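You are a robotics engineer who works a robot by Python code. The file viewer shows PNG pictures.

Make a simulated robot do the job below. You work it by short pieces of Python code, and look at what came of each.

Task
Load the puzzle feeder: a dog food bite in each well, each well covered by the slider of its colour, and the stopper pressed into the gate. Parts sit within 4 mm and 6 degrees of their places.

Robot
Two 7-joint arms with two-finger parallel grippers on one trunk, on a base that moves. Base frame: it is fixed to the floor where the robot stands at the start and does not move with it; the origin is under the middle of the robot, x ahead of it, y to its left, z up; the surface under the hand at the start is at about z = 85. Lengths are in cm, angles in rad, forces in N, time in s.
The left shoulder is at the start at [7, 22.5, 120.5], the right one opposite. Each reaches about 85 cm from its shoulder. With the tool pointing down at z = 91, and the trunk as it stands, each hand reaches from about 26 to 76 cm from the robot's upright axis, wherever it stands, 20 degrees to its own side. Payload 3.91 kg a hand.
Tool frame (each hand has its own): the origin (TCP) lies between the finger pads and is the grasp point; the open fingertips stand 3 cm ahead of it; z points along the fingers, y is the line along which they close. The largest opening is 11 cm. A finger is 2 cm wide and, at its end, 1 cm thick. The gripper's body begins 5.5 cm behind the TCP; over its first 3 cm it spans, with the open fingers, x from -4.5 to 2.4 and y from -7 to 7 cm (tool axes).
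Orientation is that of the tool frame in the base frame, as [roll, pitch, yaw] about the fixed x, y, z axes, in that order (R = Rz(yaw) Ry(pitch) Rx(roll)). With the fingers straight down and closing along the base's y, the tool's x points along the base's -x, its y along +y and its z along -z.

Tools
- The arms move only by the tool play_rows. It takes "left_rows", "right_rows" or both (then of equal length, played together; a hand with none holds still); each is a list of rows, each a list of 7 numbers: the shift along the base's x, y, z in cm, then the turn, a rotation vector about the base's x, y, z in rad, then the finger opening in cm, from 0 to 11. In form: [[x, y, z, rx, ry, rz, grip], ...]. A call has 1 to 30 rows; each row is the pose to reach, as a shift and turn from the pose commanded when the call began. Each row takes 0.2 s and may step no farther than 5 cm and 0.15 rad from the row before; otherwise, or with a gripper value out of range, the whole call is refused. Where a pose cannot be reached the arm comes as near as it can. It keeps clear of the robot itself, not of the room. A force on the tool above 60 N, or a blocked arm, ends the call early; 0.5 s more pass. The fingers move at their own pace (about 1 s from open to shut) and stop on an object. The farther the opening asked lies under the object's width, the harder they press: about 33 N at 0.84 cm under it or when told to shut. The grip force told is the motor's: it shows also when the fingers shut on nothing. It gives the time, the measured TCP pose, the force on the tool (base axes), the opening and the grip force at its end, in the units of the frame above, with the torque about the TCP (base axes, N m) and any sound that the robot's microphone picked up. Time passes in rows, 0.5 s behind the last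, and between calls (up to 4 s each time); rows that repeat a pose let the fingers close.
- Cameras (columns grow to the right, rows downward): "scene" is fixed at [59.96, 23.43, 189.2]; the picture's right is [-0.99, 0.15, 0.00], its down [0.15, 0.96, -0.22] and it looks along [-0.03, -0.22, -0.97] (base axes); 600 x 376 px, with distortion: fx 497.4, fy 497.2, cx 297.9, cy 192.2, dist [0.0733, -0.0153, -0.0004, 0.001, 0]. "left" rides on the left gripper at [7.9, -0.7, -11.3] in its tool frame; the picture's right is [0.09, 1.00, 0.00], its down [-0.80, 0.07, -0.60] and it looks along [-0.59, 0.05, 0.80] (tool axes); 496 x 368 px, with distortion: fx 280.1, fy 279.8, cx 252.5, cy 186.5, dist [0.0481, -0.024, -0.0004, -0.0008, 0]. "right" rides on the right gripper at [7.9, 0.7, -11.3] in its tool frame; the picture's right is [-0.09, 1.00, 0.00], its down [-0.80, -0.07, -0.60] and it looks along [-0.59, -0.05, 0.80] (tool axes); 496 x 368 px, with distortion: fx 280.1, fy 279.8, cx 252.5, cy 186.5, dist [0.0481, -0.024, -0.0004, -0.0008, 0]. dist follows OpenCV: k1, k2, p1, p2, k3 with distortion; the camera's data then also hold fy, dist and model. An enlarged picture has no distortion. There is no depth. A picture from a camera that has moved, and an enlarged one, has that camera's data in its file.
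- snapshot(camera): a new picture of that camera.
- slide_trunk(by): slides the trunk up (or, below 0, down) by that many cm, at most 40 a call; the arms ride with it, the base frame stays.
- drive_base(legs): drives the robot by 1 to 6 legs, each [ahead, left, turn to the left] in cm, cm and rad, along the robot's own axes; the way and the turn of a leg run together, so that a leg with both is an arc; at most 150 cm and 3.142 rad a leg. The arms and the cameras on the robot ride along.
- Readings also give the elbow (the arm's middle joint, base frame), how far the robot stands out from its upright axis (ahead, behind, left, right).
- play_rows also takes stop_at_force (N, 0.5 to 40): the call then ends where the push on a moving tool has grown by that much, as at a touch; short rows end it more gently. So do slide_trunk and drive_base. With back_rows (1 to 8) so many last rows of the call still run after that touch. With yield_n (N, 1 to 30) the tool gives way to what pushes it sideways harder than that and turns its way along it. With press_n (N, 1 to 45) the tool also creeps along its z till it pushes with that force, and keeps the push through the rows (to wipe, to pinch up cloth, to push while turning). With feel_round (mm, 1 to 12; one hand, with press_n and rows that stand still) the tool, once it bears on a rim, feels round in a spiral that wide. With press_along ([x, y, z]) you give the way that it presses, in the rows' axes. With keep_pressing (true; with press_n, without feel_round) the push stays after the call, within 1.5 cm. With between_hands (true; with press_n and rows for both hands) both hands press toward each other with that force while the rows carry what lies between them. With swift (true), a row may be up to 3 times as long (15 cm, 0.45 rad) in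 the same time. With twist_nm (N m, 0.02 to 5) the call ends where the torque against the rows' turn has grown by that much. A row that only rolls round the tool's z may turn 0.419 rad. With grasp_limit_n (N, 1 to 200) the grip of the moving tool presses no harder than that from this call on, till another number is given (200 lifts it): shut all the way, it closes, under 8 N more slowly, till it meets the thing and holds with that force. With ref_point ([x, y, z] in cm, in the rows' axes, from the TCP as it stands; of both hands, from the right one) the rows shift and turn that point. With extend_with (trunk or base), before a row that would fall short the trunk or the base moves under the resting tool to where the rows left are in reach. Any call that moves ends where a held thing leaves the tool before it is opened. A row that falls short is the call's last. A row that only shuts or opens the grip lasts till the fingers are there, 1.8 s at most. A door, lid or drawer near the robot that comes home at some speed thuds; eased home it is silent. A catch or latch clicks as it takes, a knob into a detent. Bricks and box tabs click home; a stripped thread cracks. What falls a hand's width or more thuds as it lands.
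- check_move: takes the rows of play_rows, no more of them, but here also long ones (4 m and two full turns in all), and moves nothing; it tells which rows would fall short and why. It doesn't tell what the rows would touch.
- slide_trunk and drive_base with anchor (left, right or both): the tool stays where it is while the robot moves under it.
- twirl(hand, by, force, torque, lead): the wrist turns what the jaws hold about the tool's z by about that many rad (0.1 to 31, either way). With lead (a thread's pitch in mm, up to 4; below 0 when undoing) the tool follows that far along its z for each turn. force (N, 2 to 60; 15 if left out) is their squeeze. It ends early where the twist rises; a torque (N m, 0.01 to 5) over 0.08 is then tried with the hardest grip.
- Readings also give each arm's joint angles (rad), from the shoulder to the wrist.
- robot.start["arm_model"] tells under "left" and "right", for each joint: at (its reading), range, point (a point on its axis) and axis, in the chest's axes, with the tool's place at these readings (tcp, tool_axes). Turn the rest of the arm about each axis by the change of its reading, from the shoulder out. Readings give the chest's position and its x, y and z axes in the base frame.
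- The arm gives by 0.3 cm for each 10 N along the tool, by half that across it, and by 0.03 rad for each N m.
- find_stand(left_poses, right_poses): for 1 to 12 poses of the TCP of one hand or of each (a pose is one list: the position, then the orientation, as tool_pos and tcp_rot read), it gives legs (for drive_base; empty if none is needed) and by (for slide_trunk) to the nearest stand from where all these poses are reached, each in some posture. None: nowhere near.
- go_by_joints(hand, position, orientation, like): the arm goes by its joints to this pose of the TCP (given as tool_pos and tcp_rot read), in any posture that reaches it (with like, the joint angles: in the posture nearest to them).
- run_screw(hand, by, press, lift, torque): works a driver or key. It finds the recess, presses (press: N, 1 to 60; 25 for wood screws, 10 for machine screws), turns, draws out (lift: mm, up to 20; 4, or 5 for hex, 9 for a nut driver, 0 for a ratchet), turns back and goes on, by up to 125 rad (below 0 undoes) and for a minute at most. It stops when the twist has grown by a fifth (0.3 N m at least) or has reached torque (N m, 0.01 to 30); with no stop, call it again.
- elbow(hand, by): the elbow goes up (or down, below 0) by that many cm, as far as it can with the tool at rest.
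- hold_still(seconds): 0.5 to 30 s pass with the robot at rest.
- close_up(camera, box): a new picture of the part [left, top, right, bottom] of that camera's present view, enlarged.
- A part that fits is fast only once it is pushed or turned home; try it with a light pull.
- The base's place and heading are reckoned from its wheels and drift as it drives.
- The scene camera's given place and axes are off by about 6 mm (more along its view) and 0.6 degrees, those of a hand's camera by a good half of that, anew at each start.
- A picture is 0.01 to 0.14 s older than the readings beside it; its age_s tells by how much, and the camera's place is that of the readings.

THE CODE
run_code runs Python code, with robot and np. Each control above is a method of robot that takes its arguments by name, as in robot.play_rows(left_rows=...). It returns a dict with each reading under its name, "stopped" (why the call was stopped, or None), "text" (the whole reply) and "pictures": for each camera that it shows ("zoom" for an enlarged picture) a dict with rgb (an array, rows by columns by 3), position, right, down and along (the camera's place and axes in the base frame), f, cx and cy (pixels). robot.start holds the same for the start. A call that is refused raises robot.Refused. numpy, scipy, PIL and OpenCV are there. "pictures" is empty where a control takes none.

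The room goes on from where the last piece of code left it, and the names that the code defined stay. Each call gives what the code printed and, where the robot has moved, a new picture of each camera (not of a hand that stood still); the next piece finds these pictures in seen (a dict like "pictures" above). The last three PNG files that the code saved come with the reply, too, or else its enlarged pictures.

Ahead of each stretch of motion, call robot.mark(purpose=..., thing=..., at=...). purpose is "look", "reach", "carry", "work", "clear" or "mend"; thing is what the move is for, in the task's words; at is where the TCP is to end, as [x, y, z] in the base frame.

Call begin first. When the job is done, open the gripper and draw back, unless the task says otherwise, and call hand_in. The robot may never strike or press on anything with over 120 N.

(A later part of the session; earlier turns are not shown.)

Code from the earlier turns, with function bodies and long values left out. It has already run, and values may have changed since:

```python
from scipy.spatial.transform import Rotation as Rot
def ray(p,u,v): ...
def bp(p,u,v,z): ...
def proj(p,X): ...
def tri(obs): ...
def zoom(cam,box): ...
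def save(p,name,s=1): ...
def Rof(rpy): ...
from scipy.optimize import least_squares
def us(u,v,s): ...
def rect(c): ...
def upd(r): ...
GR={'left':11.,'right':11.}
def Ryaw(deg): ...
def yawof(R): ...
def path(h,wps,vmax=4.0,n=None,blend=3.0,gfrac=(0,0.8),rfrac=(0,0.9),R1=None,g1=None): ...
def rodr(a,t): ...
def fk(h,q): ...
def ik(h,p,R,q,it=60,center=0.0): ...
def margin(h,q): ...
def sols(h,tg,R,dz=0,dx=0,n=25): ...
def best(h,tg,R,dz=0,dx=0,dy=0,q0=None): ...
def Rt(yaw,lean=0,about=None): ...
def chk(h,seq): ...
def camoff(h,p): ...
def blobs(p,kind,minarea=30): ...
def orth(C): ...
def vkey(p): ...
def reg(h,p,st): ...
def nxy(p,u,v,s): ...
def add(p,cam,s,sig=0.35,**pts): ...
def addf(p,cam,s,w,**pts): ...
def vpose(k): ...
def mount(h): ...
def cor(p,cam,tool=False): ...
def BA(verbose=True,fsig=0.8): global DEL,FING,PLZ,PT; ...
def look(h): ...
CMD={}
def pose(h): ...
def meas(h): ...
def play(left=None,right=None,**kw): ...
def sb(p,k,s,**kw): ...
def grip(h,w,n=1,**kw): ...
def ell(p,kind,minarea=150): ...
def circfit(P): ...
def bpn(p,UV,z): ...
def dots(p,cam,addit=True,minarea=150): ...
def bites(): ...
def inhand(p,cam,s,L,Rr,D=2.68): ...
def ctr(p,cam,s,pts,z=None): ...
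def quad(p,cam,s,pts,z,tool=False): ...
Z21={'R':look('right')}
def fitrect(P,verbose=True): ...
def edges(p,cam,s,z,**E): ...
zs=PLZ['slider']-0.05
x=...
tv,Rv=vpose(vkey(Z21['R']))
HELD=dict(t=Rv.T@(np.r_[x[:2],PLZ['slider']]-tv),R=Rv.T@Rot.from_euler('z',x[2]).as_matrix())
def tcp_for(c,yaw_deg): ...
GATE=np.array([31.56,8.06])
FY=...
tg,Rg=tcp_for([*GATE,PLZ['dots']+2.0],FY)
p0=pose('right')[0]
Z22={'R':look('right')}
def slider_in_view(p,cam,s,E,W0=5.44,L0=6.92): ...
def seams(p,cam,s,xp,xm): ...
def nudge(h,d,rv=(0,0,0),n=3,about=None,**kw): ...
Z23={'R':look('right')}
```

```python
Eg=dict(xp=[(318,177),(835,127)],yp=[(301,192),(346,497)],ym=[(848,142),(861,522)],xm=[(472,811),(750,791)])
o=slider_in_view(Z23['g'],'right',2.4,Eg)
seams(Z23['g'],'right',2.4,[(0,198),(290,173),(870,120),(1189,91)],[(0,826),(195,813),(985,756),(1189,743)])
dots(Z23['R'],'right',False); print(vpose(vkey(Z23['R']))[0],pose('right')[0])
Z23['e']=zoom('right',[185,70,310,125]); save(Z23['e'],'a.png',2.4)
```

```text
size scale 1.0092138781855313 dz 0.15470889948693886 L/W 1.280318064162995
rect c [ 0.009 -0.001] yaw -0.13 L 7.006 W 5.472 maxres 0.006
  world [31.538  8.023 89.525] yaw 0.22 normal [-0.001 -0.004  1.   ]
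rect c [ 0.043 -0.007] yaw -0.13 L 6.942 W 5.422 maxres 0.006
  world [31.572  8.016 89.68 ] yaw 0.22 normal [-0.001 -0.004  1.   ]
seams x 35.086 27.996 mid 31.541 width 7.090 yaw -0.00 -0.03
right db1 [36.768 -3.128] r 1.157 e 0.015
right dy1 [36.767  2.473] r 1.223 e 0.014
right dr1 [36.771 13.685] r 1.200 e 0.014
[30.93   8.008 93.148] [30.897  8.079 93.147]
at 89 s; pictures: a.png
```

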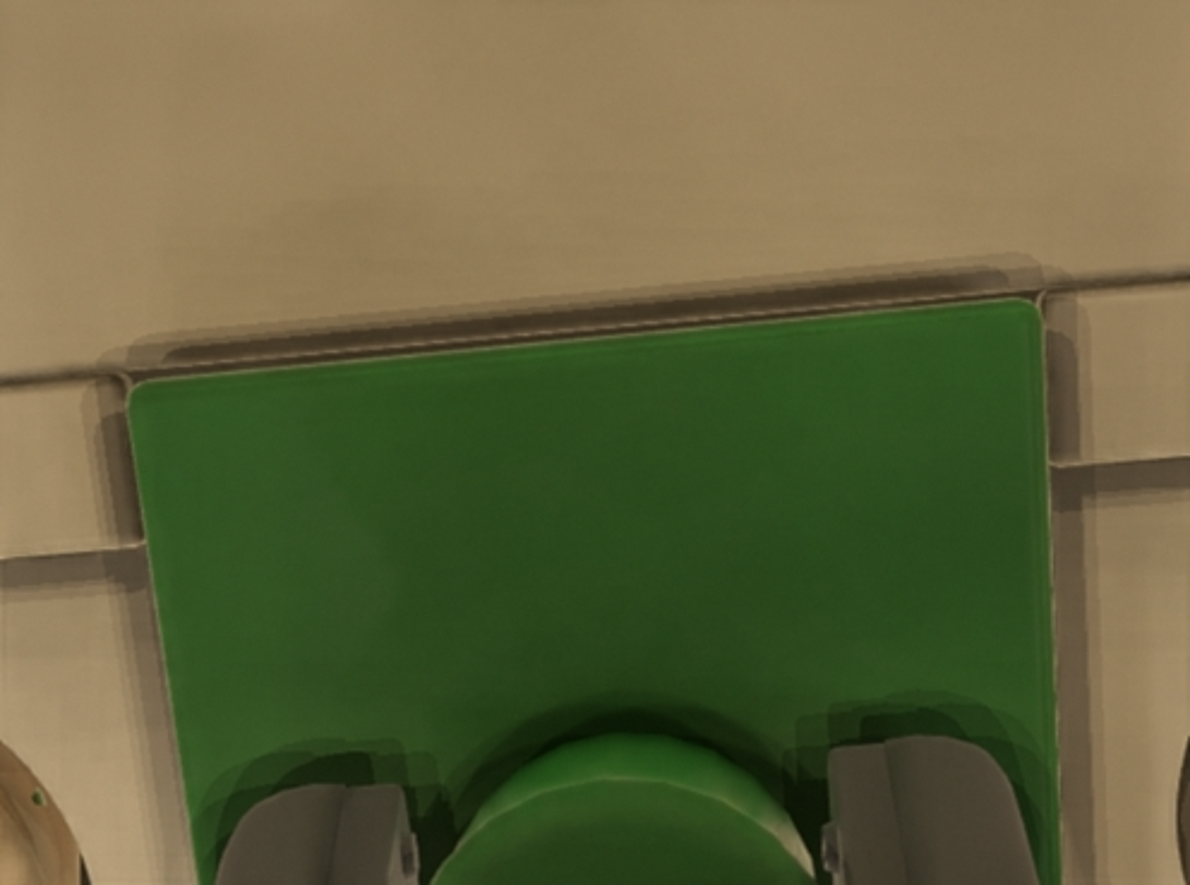

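```python
rows=[[-0.02*min(1,k/2),0.05*min(1,k/2),-0.22*k,0,0,0,0] for k in range(1,9)]
r=play(right=rows,stop_at_force=4)
Z24={'R':look('right')}; Z24['g']=zoom('right',[150,60,350,215]); save(Z24['g'],'b.png',2.4)
dots(Z24['R'],'right'); BA(False); print(vpose(vkey(Z24['R']))[0])
```

```text
t 90.7 stopped stopped in row 8 (right hand): the force on the tool changed by as much as was asked; the commanded pose now lies on the row's line, as far along as the tool got
right [30.94, 8.07, 91.73] yaw 180.00 z [ 0.274  0.001 -0.962] F [0.5, 0.1, -0.2] T [0.01, -0.01, -0.04] w 2.4 22.6 q [1.97, -0.213, -1.913, 2.004, -1.187, -0.047, 0.618]
["right joints allow a turn about the tool's z of: [2.443, -1.396]", "stopped in row 8 (right hand): the force on the tool changed by as much as was asked; the commanded pose now lies on the row's line, as far along as the tool got"]
right dy1 [36.808  2.457] r 1.220 e 0.014
right dr1 [36.819 13.623] r 1.198 e 0.015
[30.878  8.113 91.823]
at 91 s; pictures: scene, right, b.png
```

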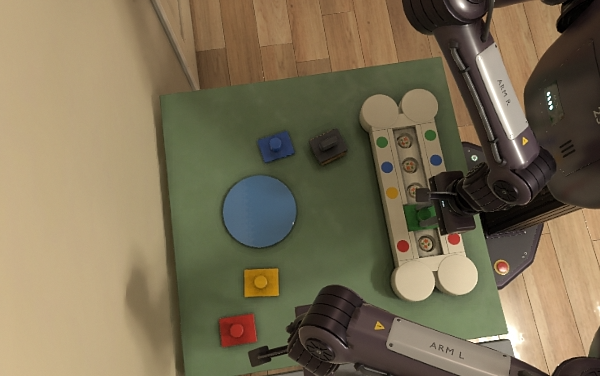

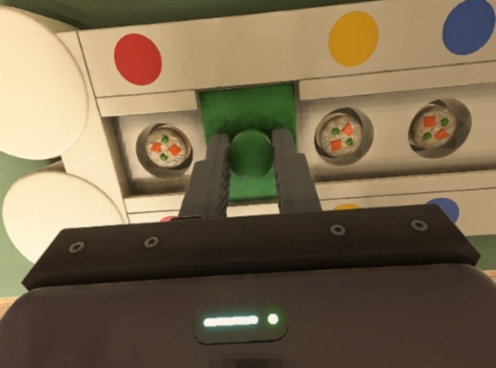

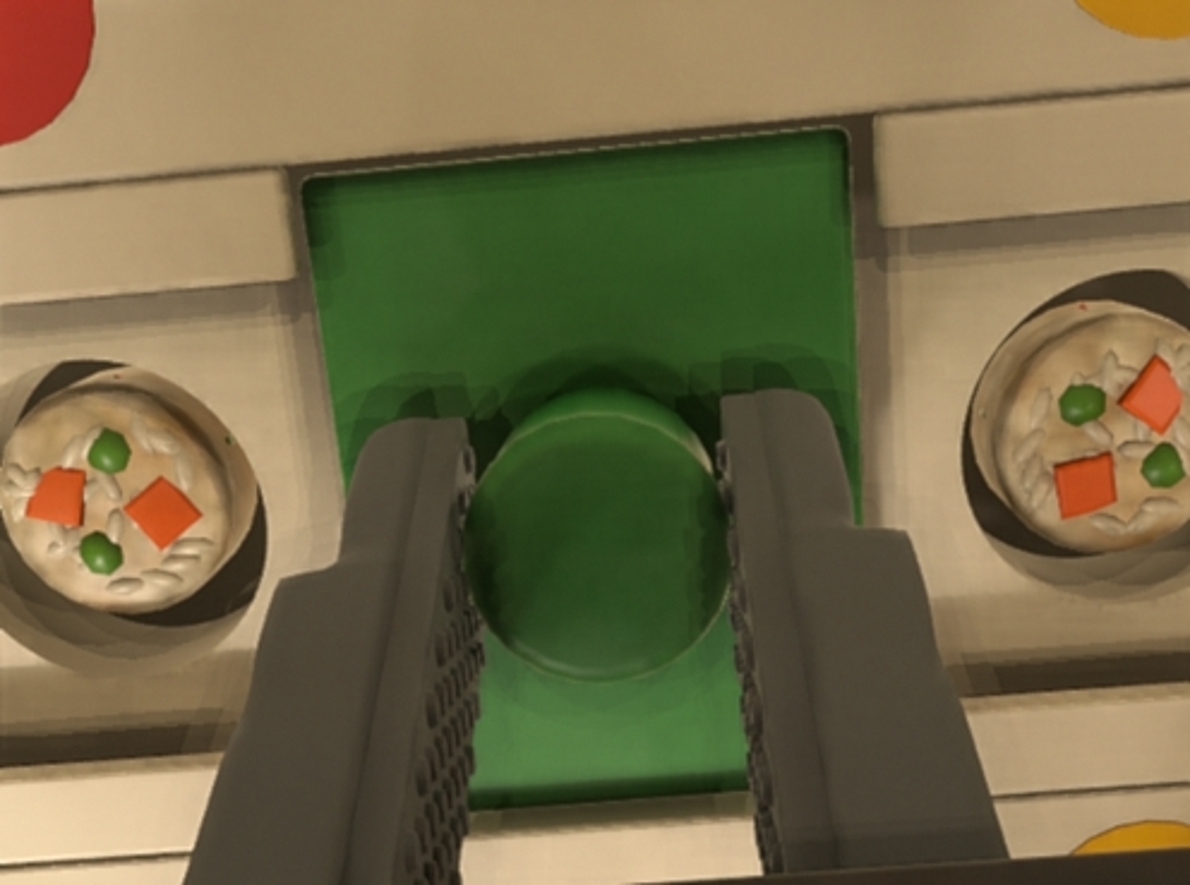

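```python
tv,Rv=vpose(vkey(Z24['R'])); CMD['right']=(tv,Rv)
robot.mark(purpose='work',thing='green slider along the channel to its well',at=[30.9,-8.72,91.8])
dy=-8.72-(tv[1]+0.0)
n=28; s=np.interp(np.arange(1,n+1),[0,3,n-3,n],[0,0.9/16.8,1-0.9/16.8,1])
rows=[[0,float(dy*k),0,0,0,0,0] for k in s]
print(robot.check_move(right_rows=rows)['text'])
r=play(right=rows,stop_at_force=6)
Z25={'R':look('right')}; Z25['g']=zoom('right',[150,60,350,215]); save(Z25['g'],'b.png',2.4)
dots(Z25['R'],'right',False); print(vpose(vkey(Z25['R']))[0])
```

```text
every row is in reach
t 98.9 stopped None
right [30.97, -8.77, 91.78] yaw 180.00 z [ 0.274  0.001 -0.962] F [0.1, -0.7, 2.0] T [-0.09, -0.01, -0.02] w 2.4 22.5 q [2.04, 0.318, -2.121, 2.463, -1.112, -0.251, 0.466]
["right joints allow a turn about the tool's z of: [2.618, -3.491]"]
  meas-cmd [ 0.092 -0.05  -0.043] [-0.861 -0.4    0.285]
right dg1 [36.785 -8.734] r 1.147 e 0.014
right db1 [36.796 -3.164] r 1.156 e 0.013
right dy1 [36.8    2.421] r 1.222 e 0.015
[30.95  -8.745 91.761]
at 99 s; pictures: scene, right, b.png
```

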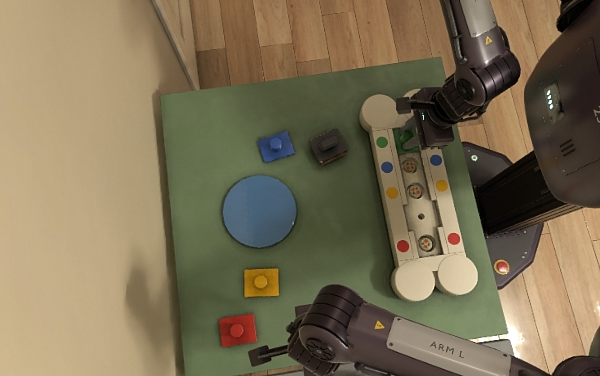

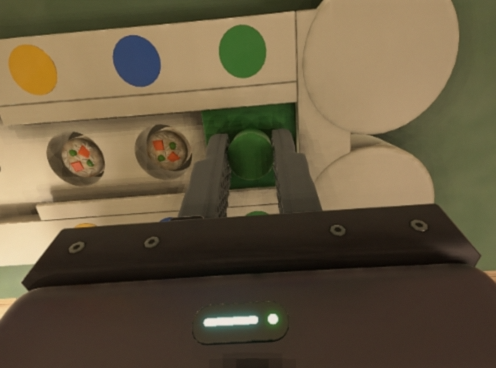

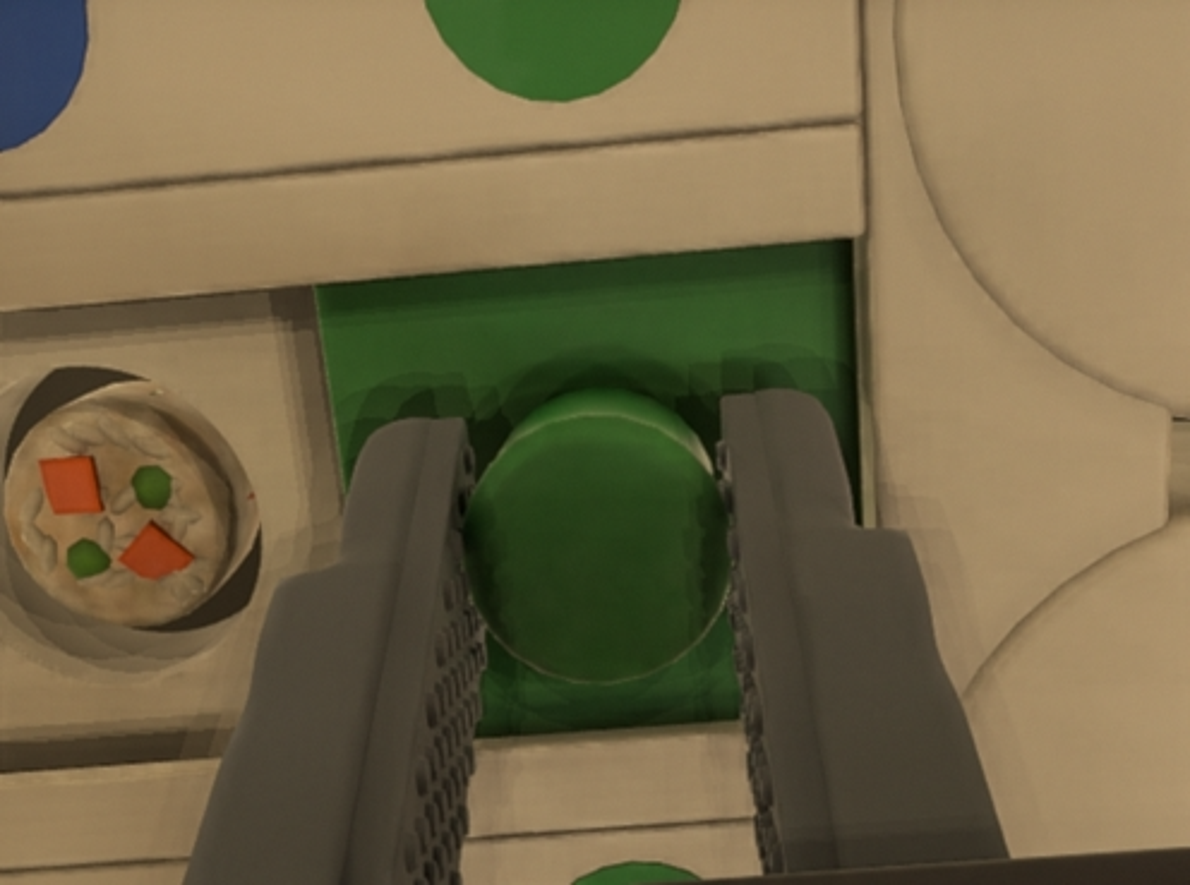

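```python
robot.mark(purpose='clear',thing='green slider',at=[30.9,-8.7,95])
r=grip('right',3.1)
def reach_slider(h,c,lean=16,zh=96.2):
    ce,_,_,a1,a2=rect(c); yw=(a1+a2)/2; Rg=Rt(180+yw,lean,yw); k=(ce+PT[c+'_k'])/2
    g=np.array([k[0],k[1],PLZ['slider']+1.36])-2.19*Rg[:,2]; return g,Rg,yw
g,Rg,yw=reach_slider('right','b'); print(g,yw)
robot.mark(purpose='reach',thing='blue slider',at=[float(x) for x in g])
p0=pose('right')[0]
rows=path('right',[p0+[0,0,5.2],g+[-1.2,-0.2,8],g+[-0.6,-0.1,4.2]],R1=Rg,g1=4.6,rfrac=(0.25,0.8),gfrac=(0.3,0.6),blend=3.0,vmax=3.5)
r=play(right=rows)
Z26={'R':look('right')}; Z26['g']=zoom('right',[150,50,350,215]); save(Z26['g'],'b.png',2.4)
save(zoom('scene',[365,115,455,185]),'a.png',1.4)
```

```text
t 99.6 stopped None
right [31.1, -8.82, 91.79] yaw -179.89 z [ 0.273 -0.    -0.962] F [0.7, -0.2, 0.8] T [-0.01, 0.01, 0.0] w 3.11 0.1 q [2.04, 0.319, -2.121, 2.463, -1.112, -0.251, 0.464]
["right joints allow a turn about the tool's z of: [2.618, -3.491]"]
  meas-cmd [ 0.222 -0.1   -0.033] [-2.002  1.598  1.962]
[ 58.575 -12.457  88.794] 10.243183701037271
t 103.6 stopped None
right [58.03, -12.49, 93.07] yaw -169.97 z [ 0.267  0.044 -0.963] F [0.0, 0.5, -1.3] T [0.02, 0.02, 0.0] w 4.58 0.2 q [1.96, 0.428, -2.225, 1.599, -0.922, 0.105, -0.572]
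["right joints allow a turn about the tool's z of: [3.84, -2.618]"]
  meas-cmd [0.055 0.067 0.076] [-4.326  4.563 -4.758]
at 104 s; pictures: scene, right, b.png, a.png
```

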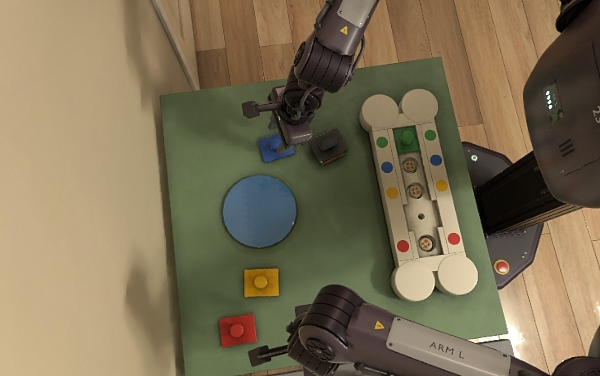

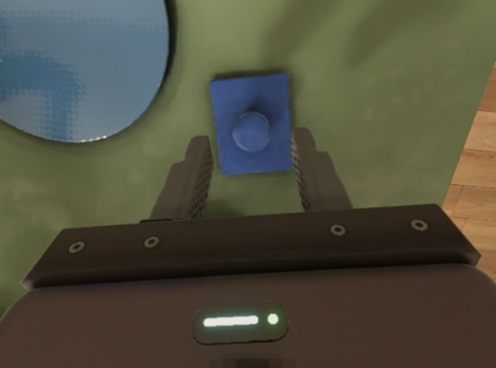

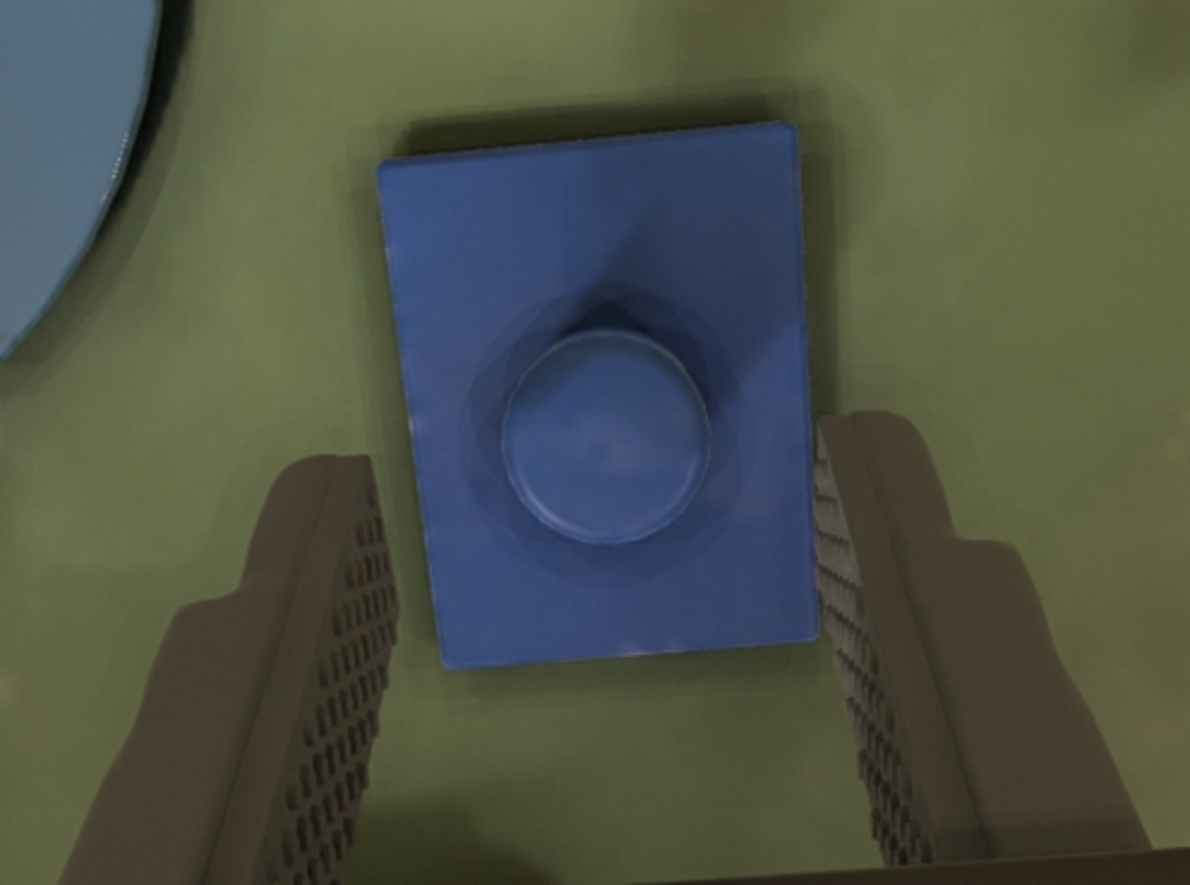

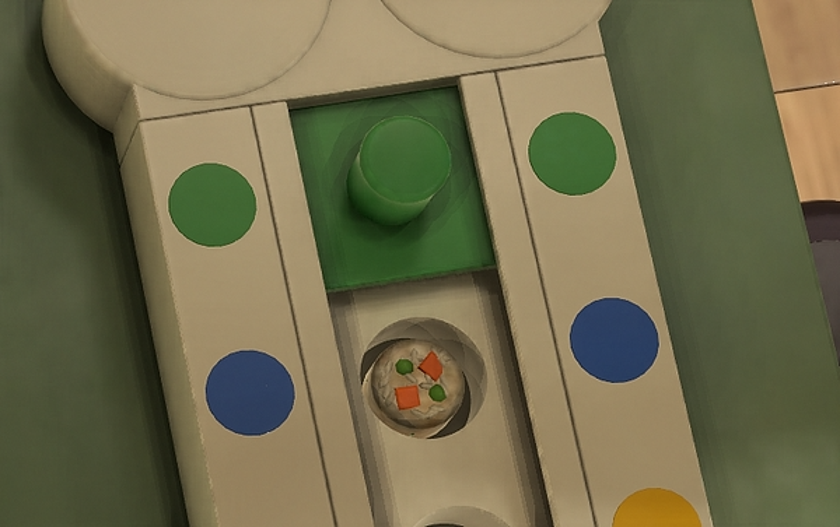

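```python
pts=[(376,163),(797,121),(820,638),(444,670)]
add(Z26['g'],'right',2.4,b_c=(377,165),b_d=(796,123),b_a=(819,637),b_b=(445,669),b_k=(606,438))
BA(False)
ce,yw=quad(Z26['g'],'right',2.4,pts,PLZ['slider']-0.04); print(PT['b_k'],vpose(vkey(Z26['R']))[0])
Rg=Rt(180+yw,16,yw); g=np.array([ce[0],ce[1],PLZ['slider']+1.38])-2.19*Rg[:,2]; print(g)
r=play(right=path('right',[g],R1=Rg,n=6,g1=4.0))
Z27={'R':look('right')}; Z27['g']=zoom('right',[150,50,350,215]); save(Z27['g'],'b.png',1.5)
```

```text
centre [ 59.156 -12.345  85.307] size 6.969 5.483 yaw 10.26 10.43
[ 59.199 -12.341  87.598] [ 57.973 -12.482  93.045]
[ 58.562 -12.453  88.832]
t 105.6 stopped None
right [58.47, -12.45, 88.81] yaw -170.09 z [ 0.265  0.045 -0.963] F [0.2, -1.3, 0.4] T [0.0, 0.02, -0.03] w 3.98 0.1 q [1.866, 0.398, -2.246, 1.531, -0.864, 0.063, -0.597]
["right joints allow a turn about the tool's z of: [4.014, -2.618]"]
  meas-cmd [-0.092  0.003 -0.022] [-2.784  6.87  -7.997]
at 106 s; pictures: scene, right, b.png
```

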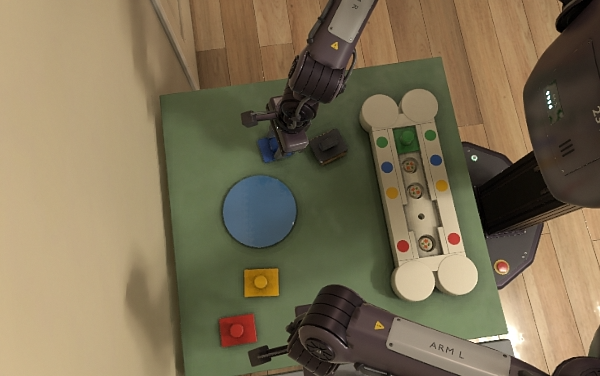

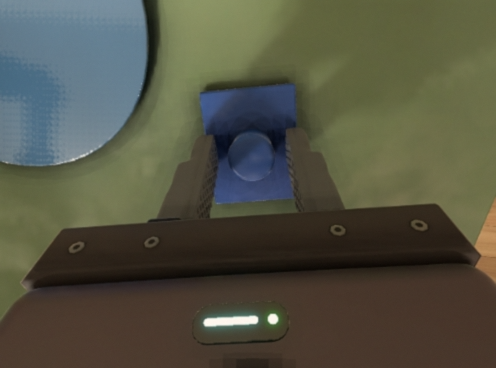

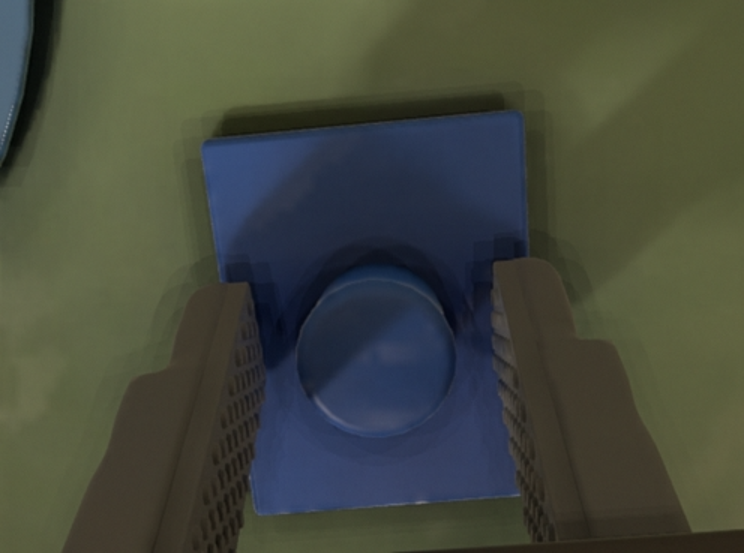

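```python
r=grip('right',0,grasp_limit_n=25)
Z28={'R':look('right')}; Z28['g']=zoom('right',[170,70,330,212]); save(Z28['g'],'b.png',2.4)
```

```text
t 107.1 stopped None
right [58.45, -12.48, 88.81] yaw -169.86 z [ 0.266  0.042 -0.963] F [0.4, -1.1, 0.0] T [0.0, 0.0, -0.01] w 2.37 22.8 q [1.868, 0.398, -2.246, 1.534, -0.866, 0.058, -0.595]
["right joints allow a turn about the tool's z of: [4.014, -2.618]"]
  meas-cmd [-0.112 -0.027 -0.022] [-6.407  5.196 -5.088]
at 107 s; pictures: scene, right, b.png
```

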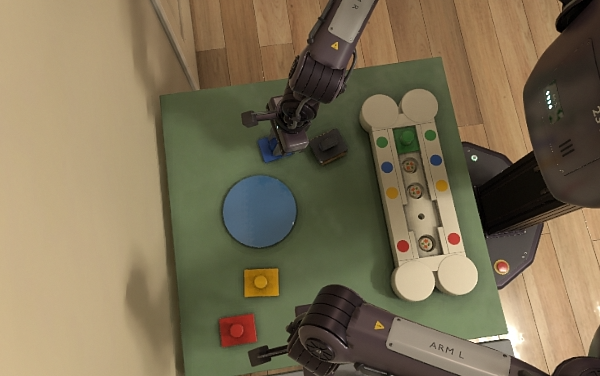

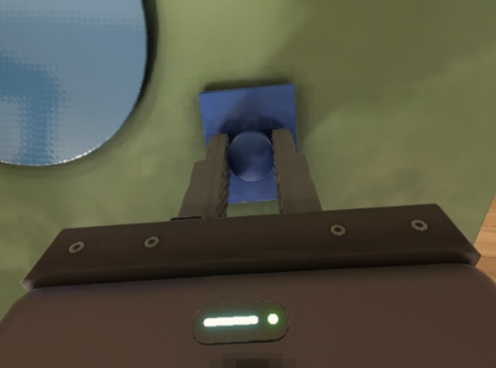

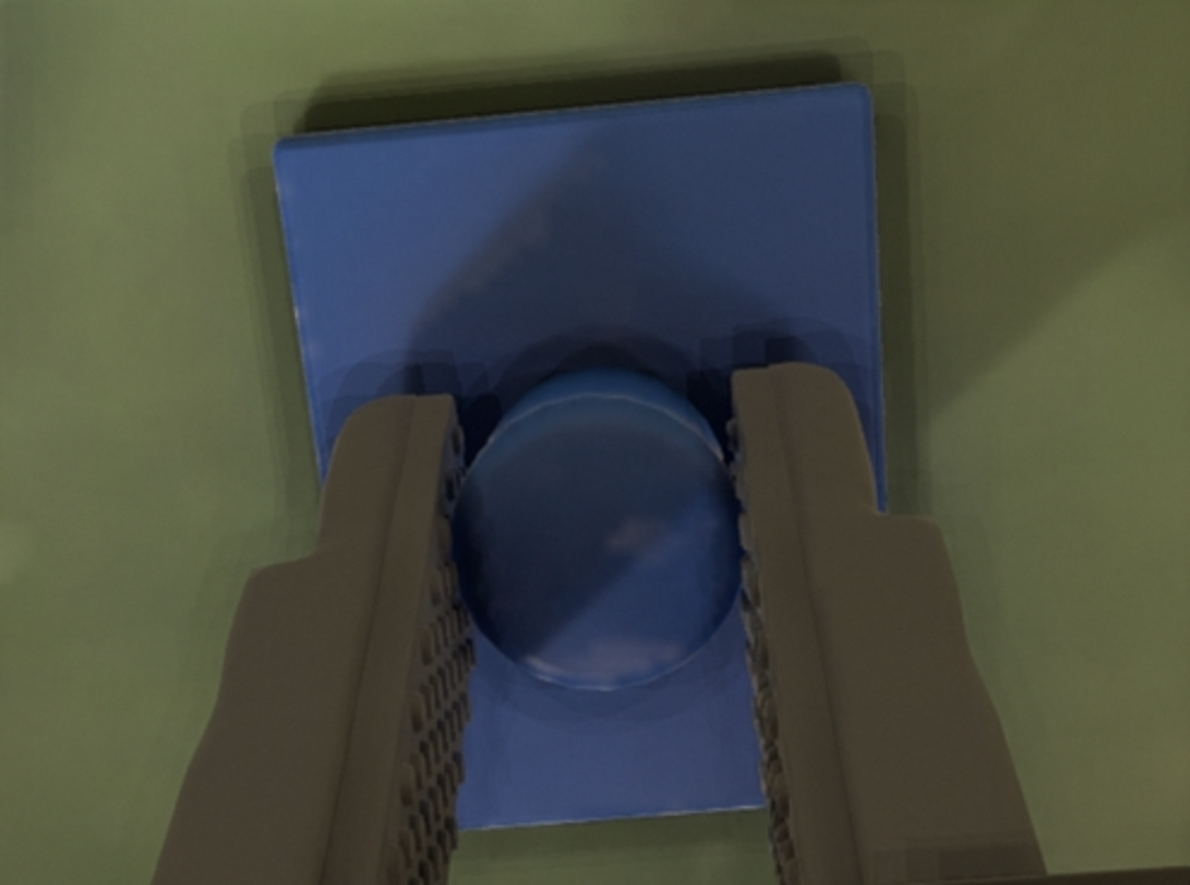

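```python
def record_held(p,cam,s,E,W0=5.44,L0=6.93):
    global HELD
    zs=PLZ['slider']-0.05; x=fitrect(edges(p,cam,s,zs,**E)); tv,Rv=vpose(vkey(p))
    sc=(x[3]/L0+x[4]/W0)/2; dz=(cor(p,cam)['position'][2]-zs)*(1-1/sc)*0.7; print('dz',dz)
    x=fitrect(edges(p,cam,s,zs+dz,**E))
    HELD=dict(t=Rv.T@(np.r_[x[:2],PLZ['slider']+dz]-tv),R=Rv.T@Rot.from_euler('z',x[2]).as_matrix()); print(HELD)
record_held(Z28['g'],'right',2.4,dict(xp=[(290,138),(855,83)],yp=[(274,160),(320,478)],ym=[(872,100),(887,508)],xm=[(462,830),(762,807)]))
GATE=np.array([31.54,8.07])
tg,Rg=tcp_for([*GATE,PLZ['dots']+1.05],0); print(tg)
robot.mark(purpose='carry',thing='blue slider to the gate',at=[float(tg[0]),float(tg[1]),91.8])
p0=pose('right')[0]
r=play(right=path('right',[p0+[-0.5,0,7.8],[tg[0],tg[1],96.8],tg],R1=Rg,rfrac=(0.15,0.8),blend=3.5,vmax=3.2))
Z29={'R':look('right')}; Z29['g']=zoom('right',[150,60,350,215]); save(Z29['g'],'b.png',2.4)
dots(Z29['R'],'right'); BA(False)
```

```text
rect c [ 59.027 -12.384] yaw 10.35 L 6.984 W 5.473 maxres 0.008
dz 0.08092999440270167
rect c [ 59.046 -12.384] yaw 10.35 L 6.950 W 5.447 maxres 0.008
{'t': array([-0.363, -0.006,  3.433]), 'R': array([[ 0.963, -0.003,  0.271],
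       [-0.005, -1.   ,  0.006],
       [ 0.271, -0.007, -0.963]])}
[30.96   8.088 93.336]
t 111.7 stopped None
right [30.92, 8.09, 93.41] yaw 180.00 z [ 0.267 -0.01  -0.964] F [0.2, -0.7, 0.3] T [0.01, 0.0, 0.01] w 2.37 23.0 q [2.007, -0.201, -1.883, 2.007, -1.199, 0.007, 0.614]
["right joints allow a turn about the tool's z of: [2.443, -1.571]"]
  meas-cmd [-0.04   0.002  0.074] [-3.074  4.17   2.483]
right db1 [36.781 -3.161] r 1.154 e 0.016
right dy1 [36.781  2.445] r 1.221 e 0.013
right dr1 [36.796 13.679] r 1.202 e 0.014
at 112 s; pictures: scene, right, b.png
```

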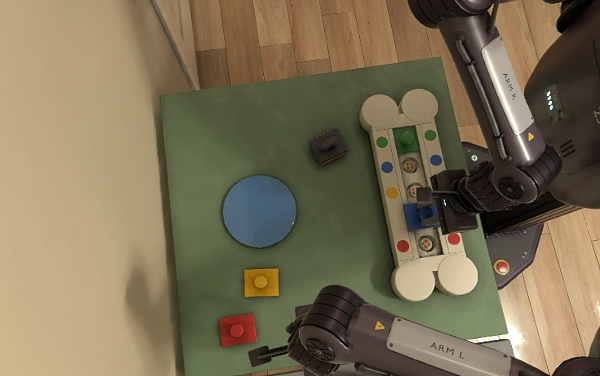

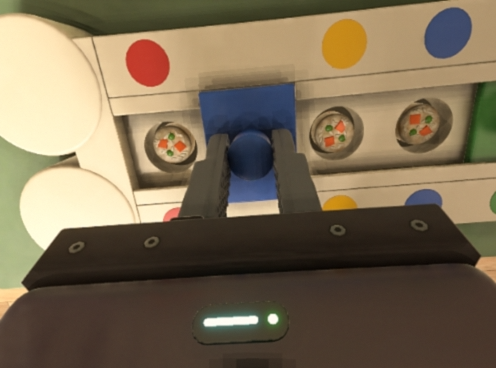

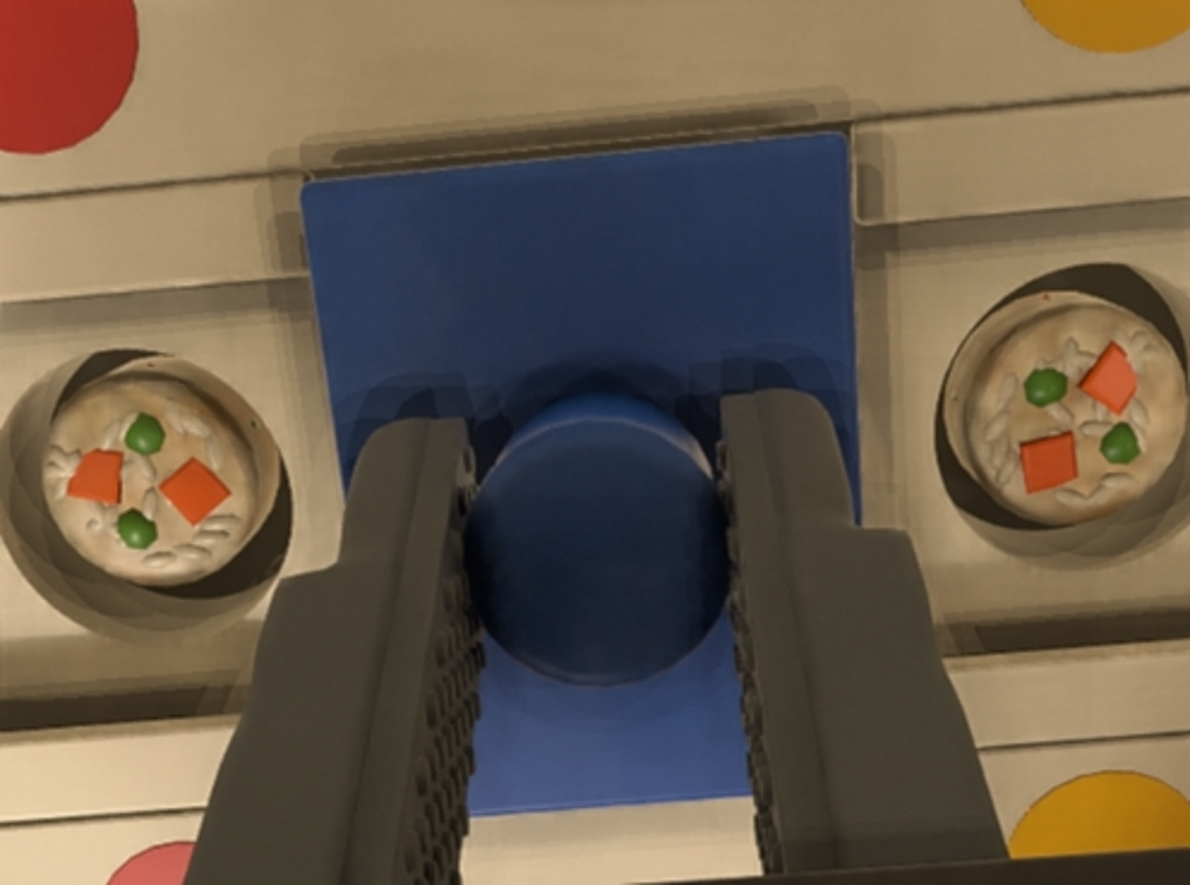

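```python
def gate_in(h,p,s,E,xp,xm,go=True):
    o=slider_in_view(p,h,s,E,W0=5.44,L0=6.93); mid,gy=seams(p,h,s,xp,xm)
    c=(o[0][0]*0.3+o[1][0]*0.7); Rw=o[1][1]; yw=np.degrees(np.arctan2(Rw[1,0],Rw[0,0]))
    gyc=(PT['dy1'][1]+PT['dr1'][1]+PT['dy2'][1]+PT['dr2'][1])/4
    d=np.array([mid+0.005-c[0],gyc-c[1],PT['sock'][2]+0.5-c[2]]); print('offset',d,'dyaw',gy-yw,'normal',Rw[:,2]); return d,gy-yw,Rw[:,2]
d,dyw,nn=gate_in('right',Z29['g'],2.4,dict(xp=[(318,182),(835,133)],yp=[(301,195),(346,497)],ym=[(846,147),(860,522)],xm=[(472,817),(750,797)]),[(0,199),(290,174),(870,120),(1189,89)],[(0,823),(195,809),(985,748),(1189,732)])
def sink(h,d,dyw,extra=0.35,f=4,step=0.22):
    n=int(np.ceil((-d[2]+extra)/step)); 
    rows=[[float(d[0]*min(1,k/2)),float(d[1]*min(1,k/2)),-step*k,0,0,float(np.radians(dyw)*min(1,k/2)),GR[h]] for k in range(1,n+1)]
    return play(**{h:rows},stop_at_force=f)
assert np.abs(d[:2]).max()<0.2 and abs(dyw)<1
z0=vpose(vkey(Z29['R']))[0][2]
r=sink('right',d,dyw if abs(dyw)>0.3 else 0)
Z30={'R':look('right')}; Z30['g']=zoom('right',[150,60,350,215]); save(Z30['g'],'b.png',2)
dots(Z30['R'],'right'); BA(False); print(vpose(vkey(Z30['R']))[0],vpose(vkey(Z30['R']))[0][2]-z0)
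```

```text
size scale 0.9966852390667944 dz -0.05566879328127541 L/W 1.2883802857862385
rect c [-0.003  0.006] yaw -0.07 L 6.946 W 5.391 maxres 0.008
  world [31.544  8.122 89.957] yaw 0.08 normal [0.004 0.003 1.   ]
rect c [-0.016  0.008] yaw -0.07 L 6.969 W 5.409 maxres 0.008
  world [31.531  8.124 89.901] yaw 0.08 normal [0.004 0.003 1.   ]
seams x 35.101 28.004 mid 31.552 width 7.097 yaw -0.02 -0.03
offset [ 0.023 -0.053 -1.612] dyaw -0.1024312146189154 normal [0.004 0.003 1.   ]
t 114.1 stopped stopped in row 9 (right hand): the force on the tool changed by as much as was asked; the commanded pose now lies on the row's line, as far along as the tool got
right [31.13, 8.11, 91.85] yaw 180.00 z [ 0.267 -0.009 -0.964] F [0.0, 0.5, -1.3] T [0.01, 0.0, 0.0] w 2.37 22.4 q [1.977, -0.218, -1.918, 1.993, -1.182, -0.028, 0.613]
["right joints allow a turn about the tool's z of: [2.443, -1.396]", "stopped in row 9 (right hand): the force on the tool changed by as much as was asked; the commanded pose now lies on the row's line, as far along as the tool got"]
right db1 [36.843 -3.113] r 1.160 e 0.013
right dy1 [36.847  2.477] r 1.221 e 0.014
right dr1 [36.853 13.66 ] r 1.199 e 0.014
[31.019  8.146 91.832] -1.529221571162978
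at 114 s; pictures: scene, right, b.png
```

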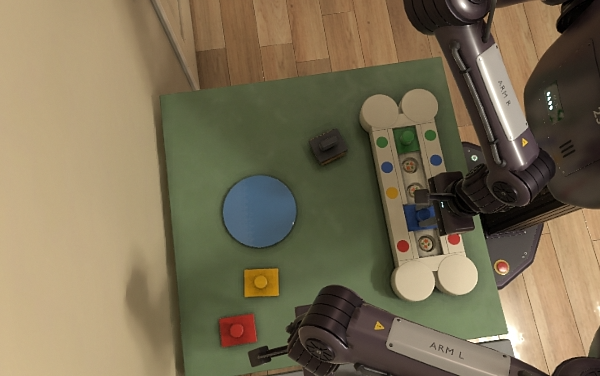

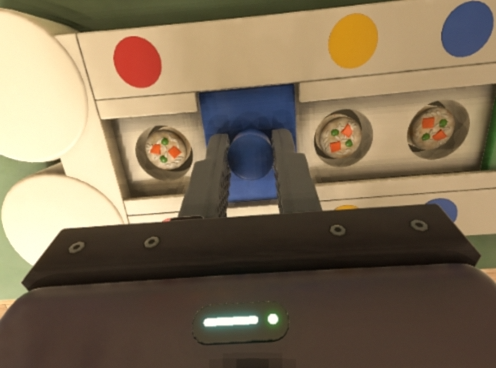

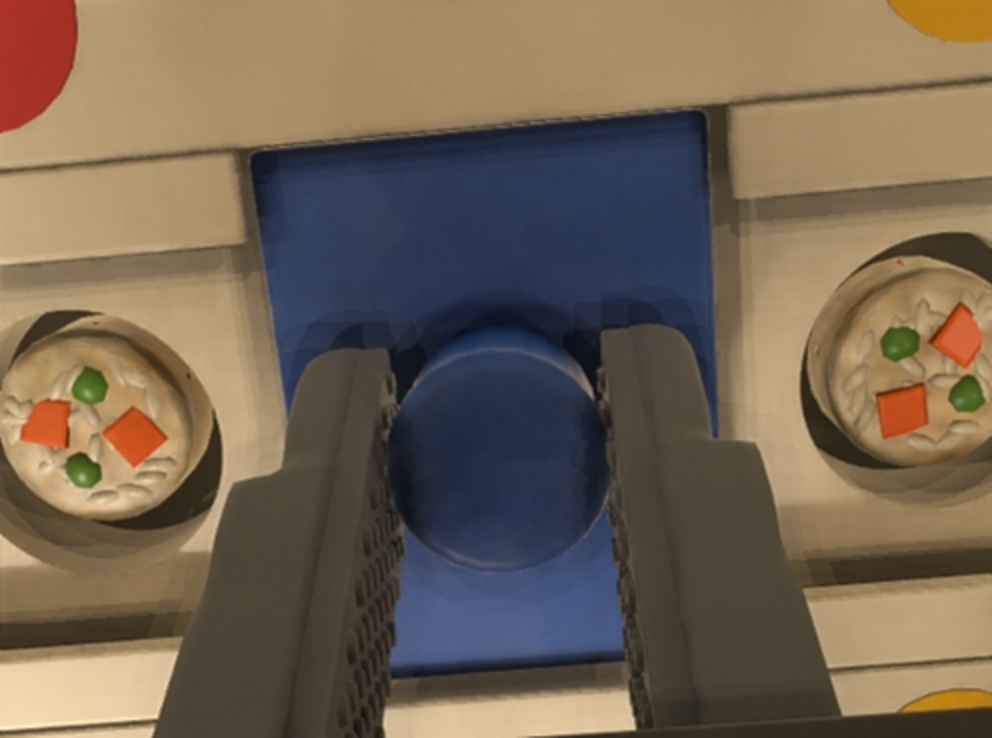

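```python
def slide(h,Zk,ytarget,dx=0,dz=0,f=6):
    tv,Rv=vpose(vkey(Zk)); CMD[h]=(tv,Rv); c=tv+Rv@HELD['t']; dy=ytarget-c[1]; L=abs(dy); print('slider',c,'dy',dy)
    n=int(np.ceil(L/0.6))+2; s=np.interp(np.arange(1,n+1),[0,3,n-3,n],[0,0.9/L,1-0.9/L,1])
    rows=[[dx*min(1,(i+1)/3),float(dy*k),dz*min(1,(i+1)/2),0,0,0,GR[h]] for i,k in enumerate(s)]
    t=robot.check_move(**{h+'_rows':rows})['text']; print(t); assert 'every row' in t
    return play(**{h:rows},stop_at_force=f)
robot.mark(purpose='work',thing='blue slider along the channel to its well',at=[30.95,-3.13,91.8])
r=slide('right',Z30['R'],-3.12,dx=-0.07,dz=-0.02)
Z31={'R':look('right')}; Z31['g']=zoom('right',[150,60,350,215]); save(Z31['g'],'b.png',2)
dots(Z31['R'],'right'); BA(False); tv,Rv=vpose(vkey(Z31['R'])); print(tv,tv+Rv@HELD['t'])
```

```text
slider [31.588  8.119 88.428] dy -11.238887484733933
every row is in reach
t 119.5 stopped None
right [30.95, -3.16, 91.72] yaw 179.48 z [ 0.266 -0.008 -0.964] F [1.0, 1.6, 1.9] T [0.06, -0.04, 0.05] w 2.37 22.3 q [2.025, 0.11, -2.028, 2.334, -1.134, -0.157, 0.583]
["right joints allow a turn about the tool's z of: [2.443, -3.665]"]
  meas-cmd [ 0.001 -0.067 -0.092] [ 3.674  1.974 -7.569]
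right dg1 [36.738 -8.696] r 1.144 e 0.015
right db1 [36.749 -3.123] r 1.158 e 0.014
right dy1 [36.759  2.448] r 1.220 e 0.014
[30.937 -3.111 91.805] [31.505 -3.13  88.401]
at 120 s; pictures: scene, right, b.png
```

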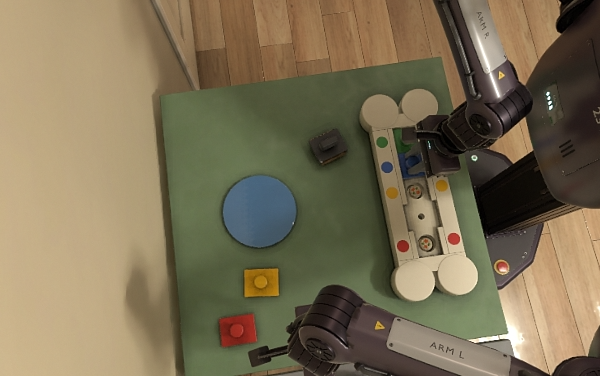

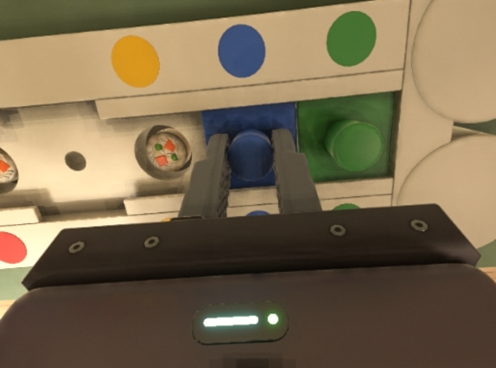

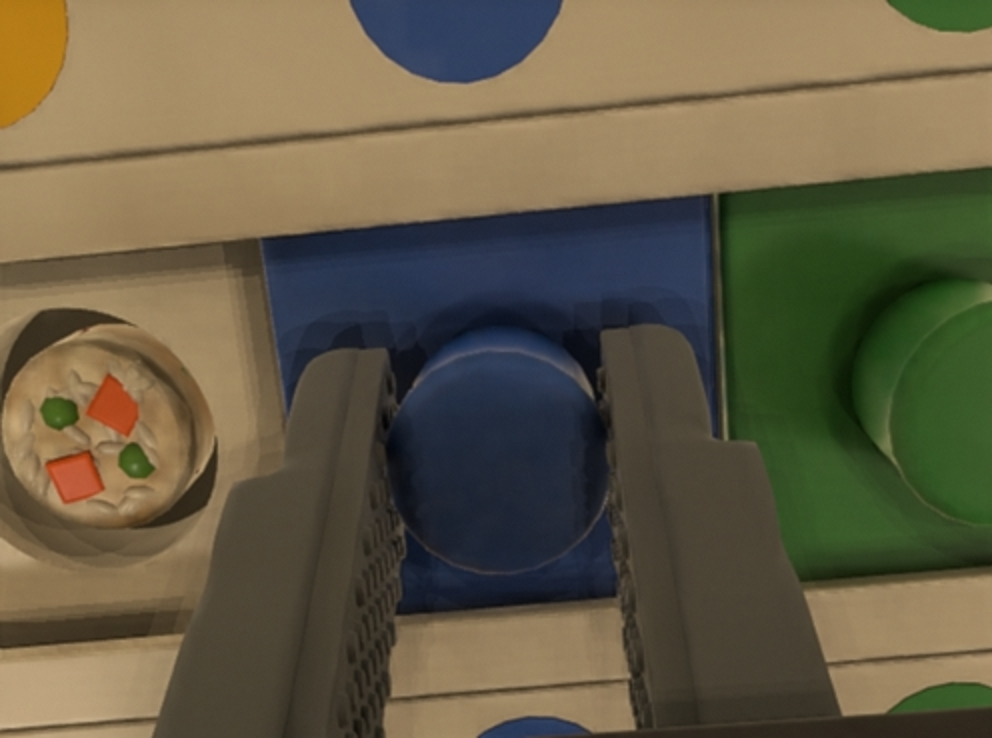

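```python
robot.mark(purpose='clear',thing='blue slider',at=[47.5,-17,98])
r=grip('right',3.2)
g,Rg,yw=reach_slider('left','y',lean=10); print(g,yw)
p0=pose('right')[0]; sy=rect('s')[3]
rr=path('right',[p0+[0,0,5.5],[47,-17,98]],R1=Rt(180+sy,10,sy),g1=4.0,rfrac=(0.3,0.95),gfrac=(0.35,0.7),blend=3,n=14)
ll=path('left',[g+[-1.2,0.5,8],g+[-0.4,0,4.2]],R1=Rg,g1=4.6,rfrac=(0,0.8),gfrac=(0,0.5),blend=3,n=14)
robot.mark(purpose='reach',thing='yellow slider',at=[float(x) for x in g])
r=play(left=ll,right=rr)
Z32={'L':look('left'),'R':look('right')}; Z32['g']=zoom('left',[150,40,350,205]); save(Z32['g'],'b.png',2.4)
save(zoom('scene',[365,125,465,205]),'a.png',1.4)
```

```text
t 120.4 stopped None
right [30.88, -3.13, 91.84] yaw 179.48 z [ 0.266 -0.01  -0.964] F [0.3, -0.2, -0.8] T [-0.04, 0.0, -0.01] w 3.2 0.0 q [2.023, 0.11, -2.03, 2.332, -1.134, -0.157, 0.583]
["right joints allow a turn about the tool's z of: [2.443, -3.665]"]
  meas-cmd [-0.069 -0.037  0.028] [ 1.747  1.983 -8.103]
[65.847 16.386 88.875] -6.614222088070688
t 125.1 stopped None
left [65.43, 16.22, 93.18] yaw 173.01 z [ 0.171 -0.017 -0.985] F [0.2, -0.6, 0.6] T [0.02, 0.04, 0.01] w 4.6 0.1 q [1.845, 0.29, -2.224, 1.107, -1.019, 0.361, -0.801]
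right [46.92, -17.09, 97.97] yaw -162.98 z [ 0.165  0.054 -0.985] F [0.3, 0.1, 1.1] T [-0.01, -0.04, -0.02] w 3.99 0.0 q [2.155, 0.733, -2.182, 2.025, -1.1, 0.154, -0.63]
["left joints allow a turn about the tool's z of: [2.443, -4.189]", "right joints allow a turn about the tool's z of: [3.665, -2.443]"]
  meas-cmd [-0.017 -0.166  0.105] [ 3.695  1.103 -5.939]
  meas-cmd [-0.08 -0.09 -0.03] [ 3.517  0.604 -7.901]
at 125 s; pictures: scene, right, left, b.png, a.png
```

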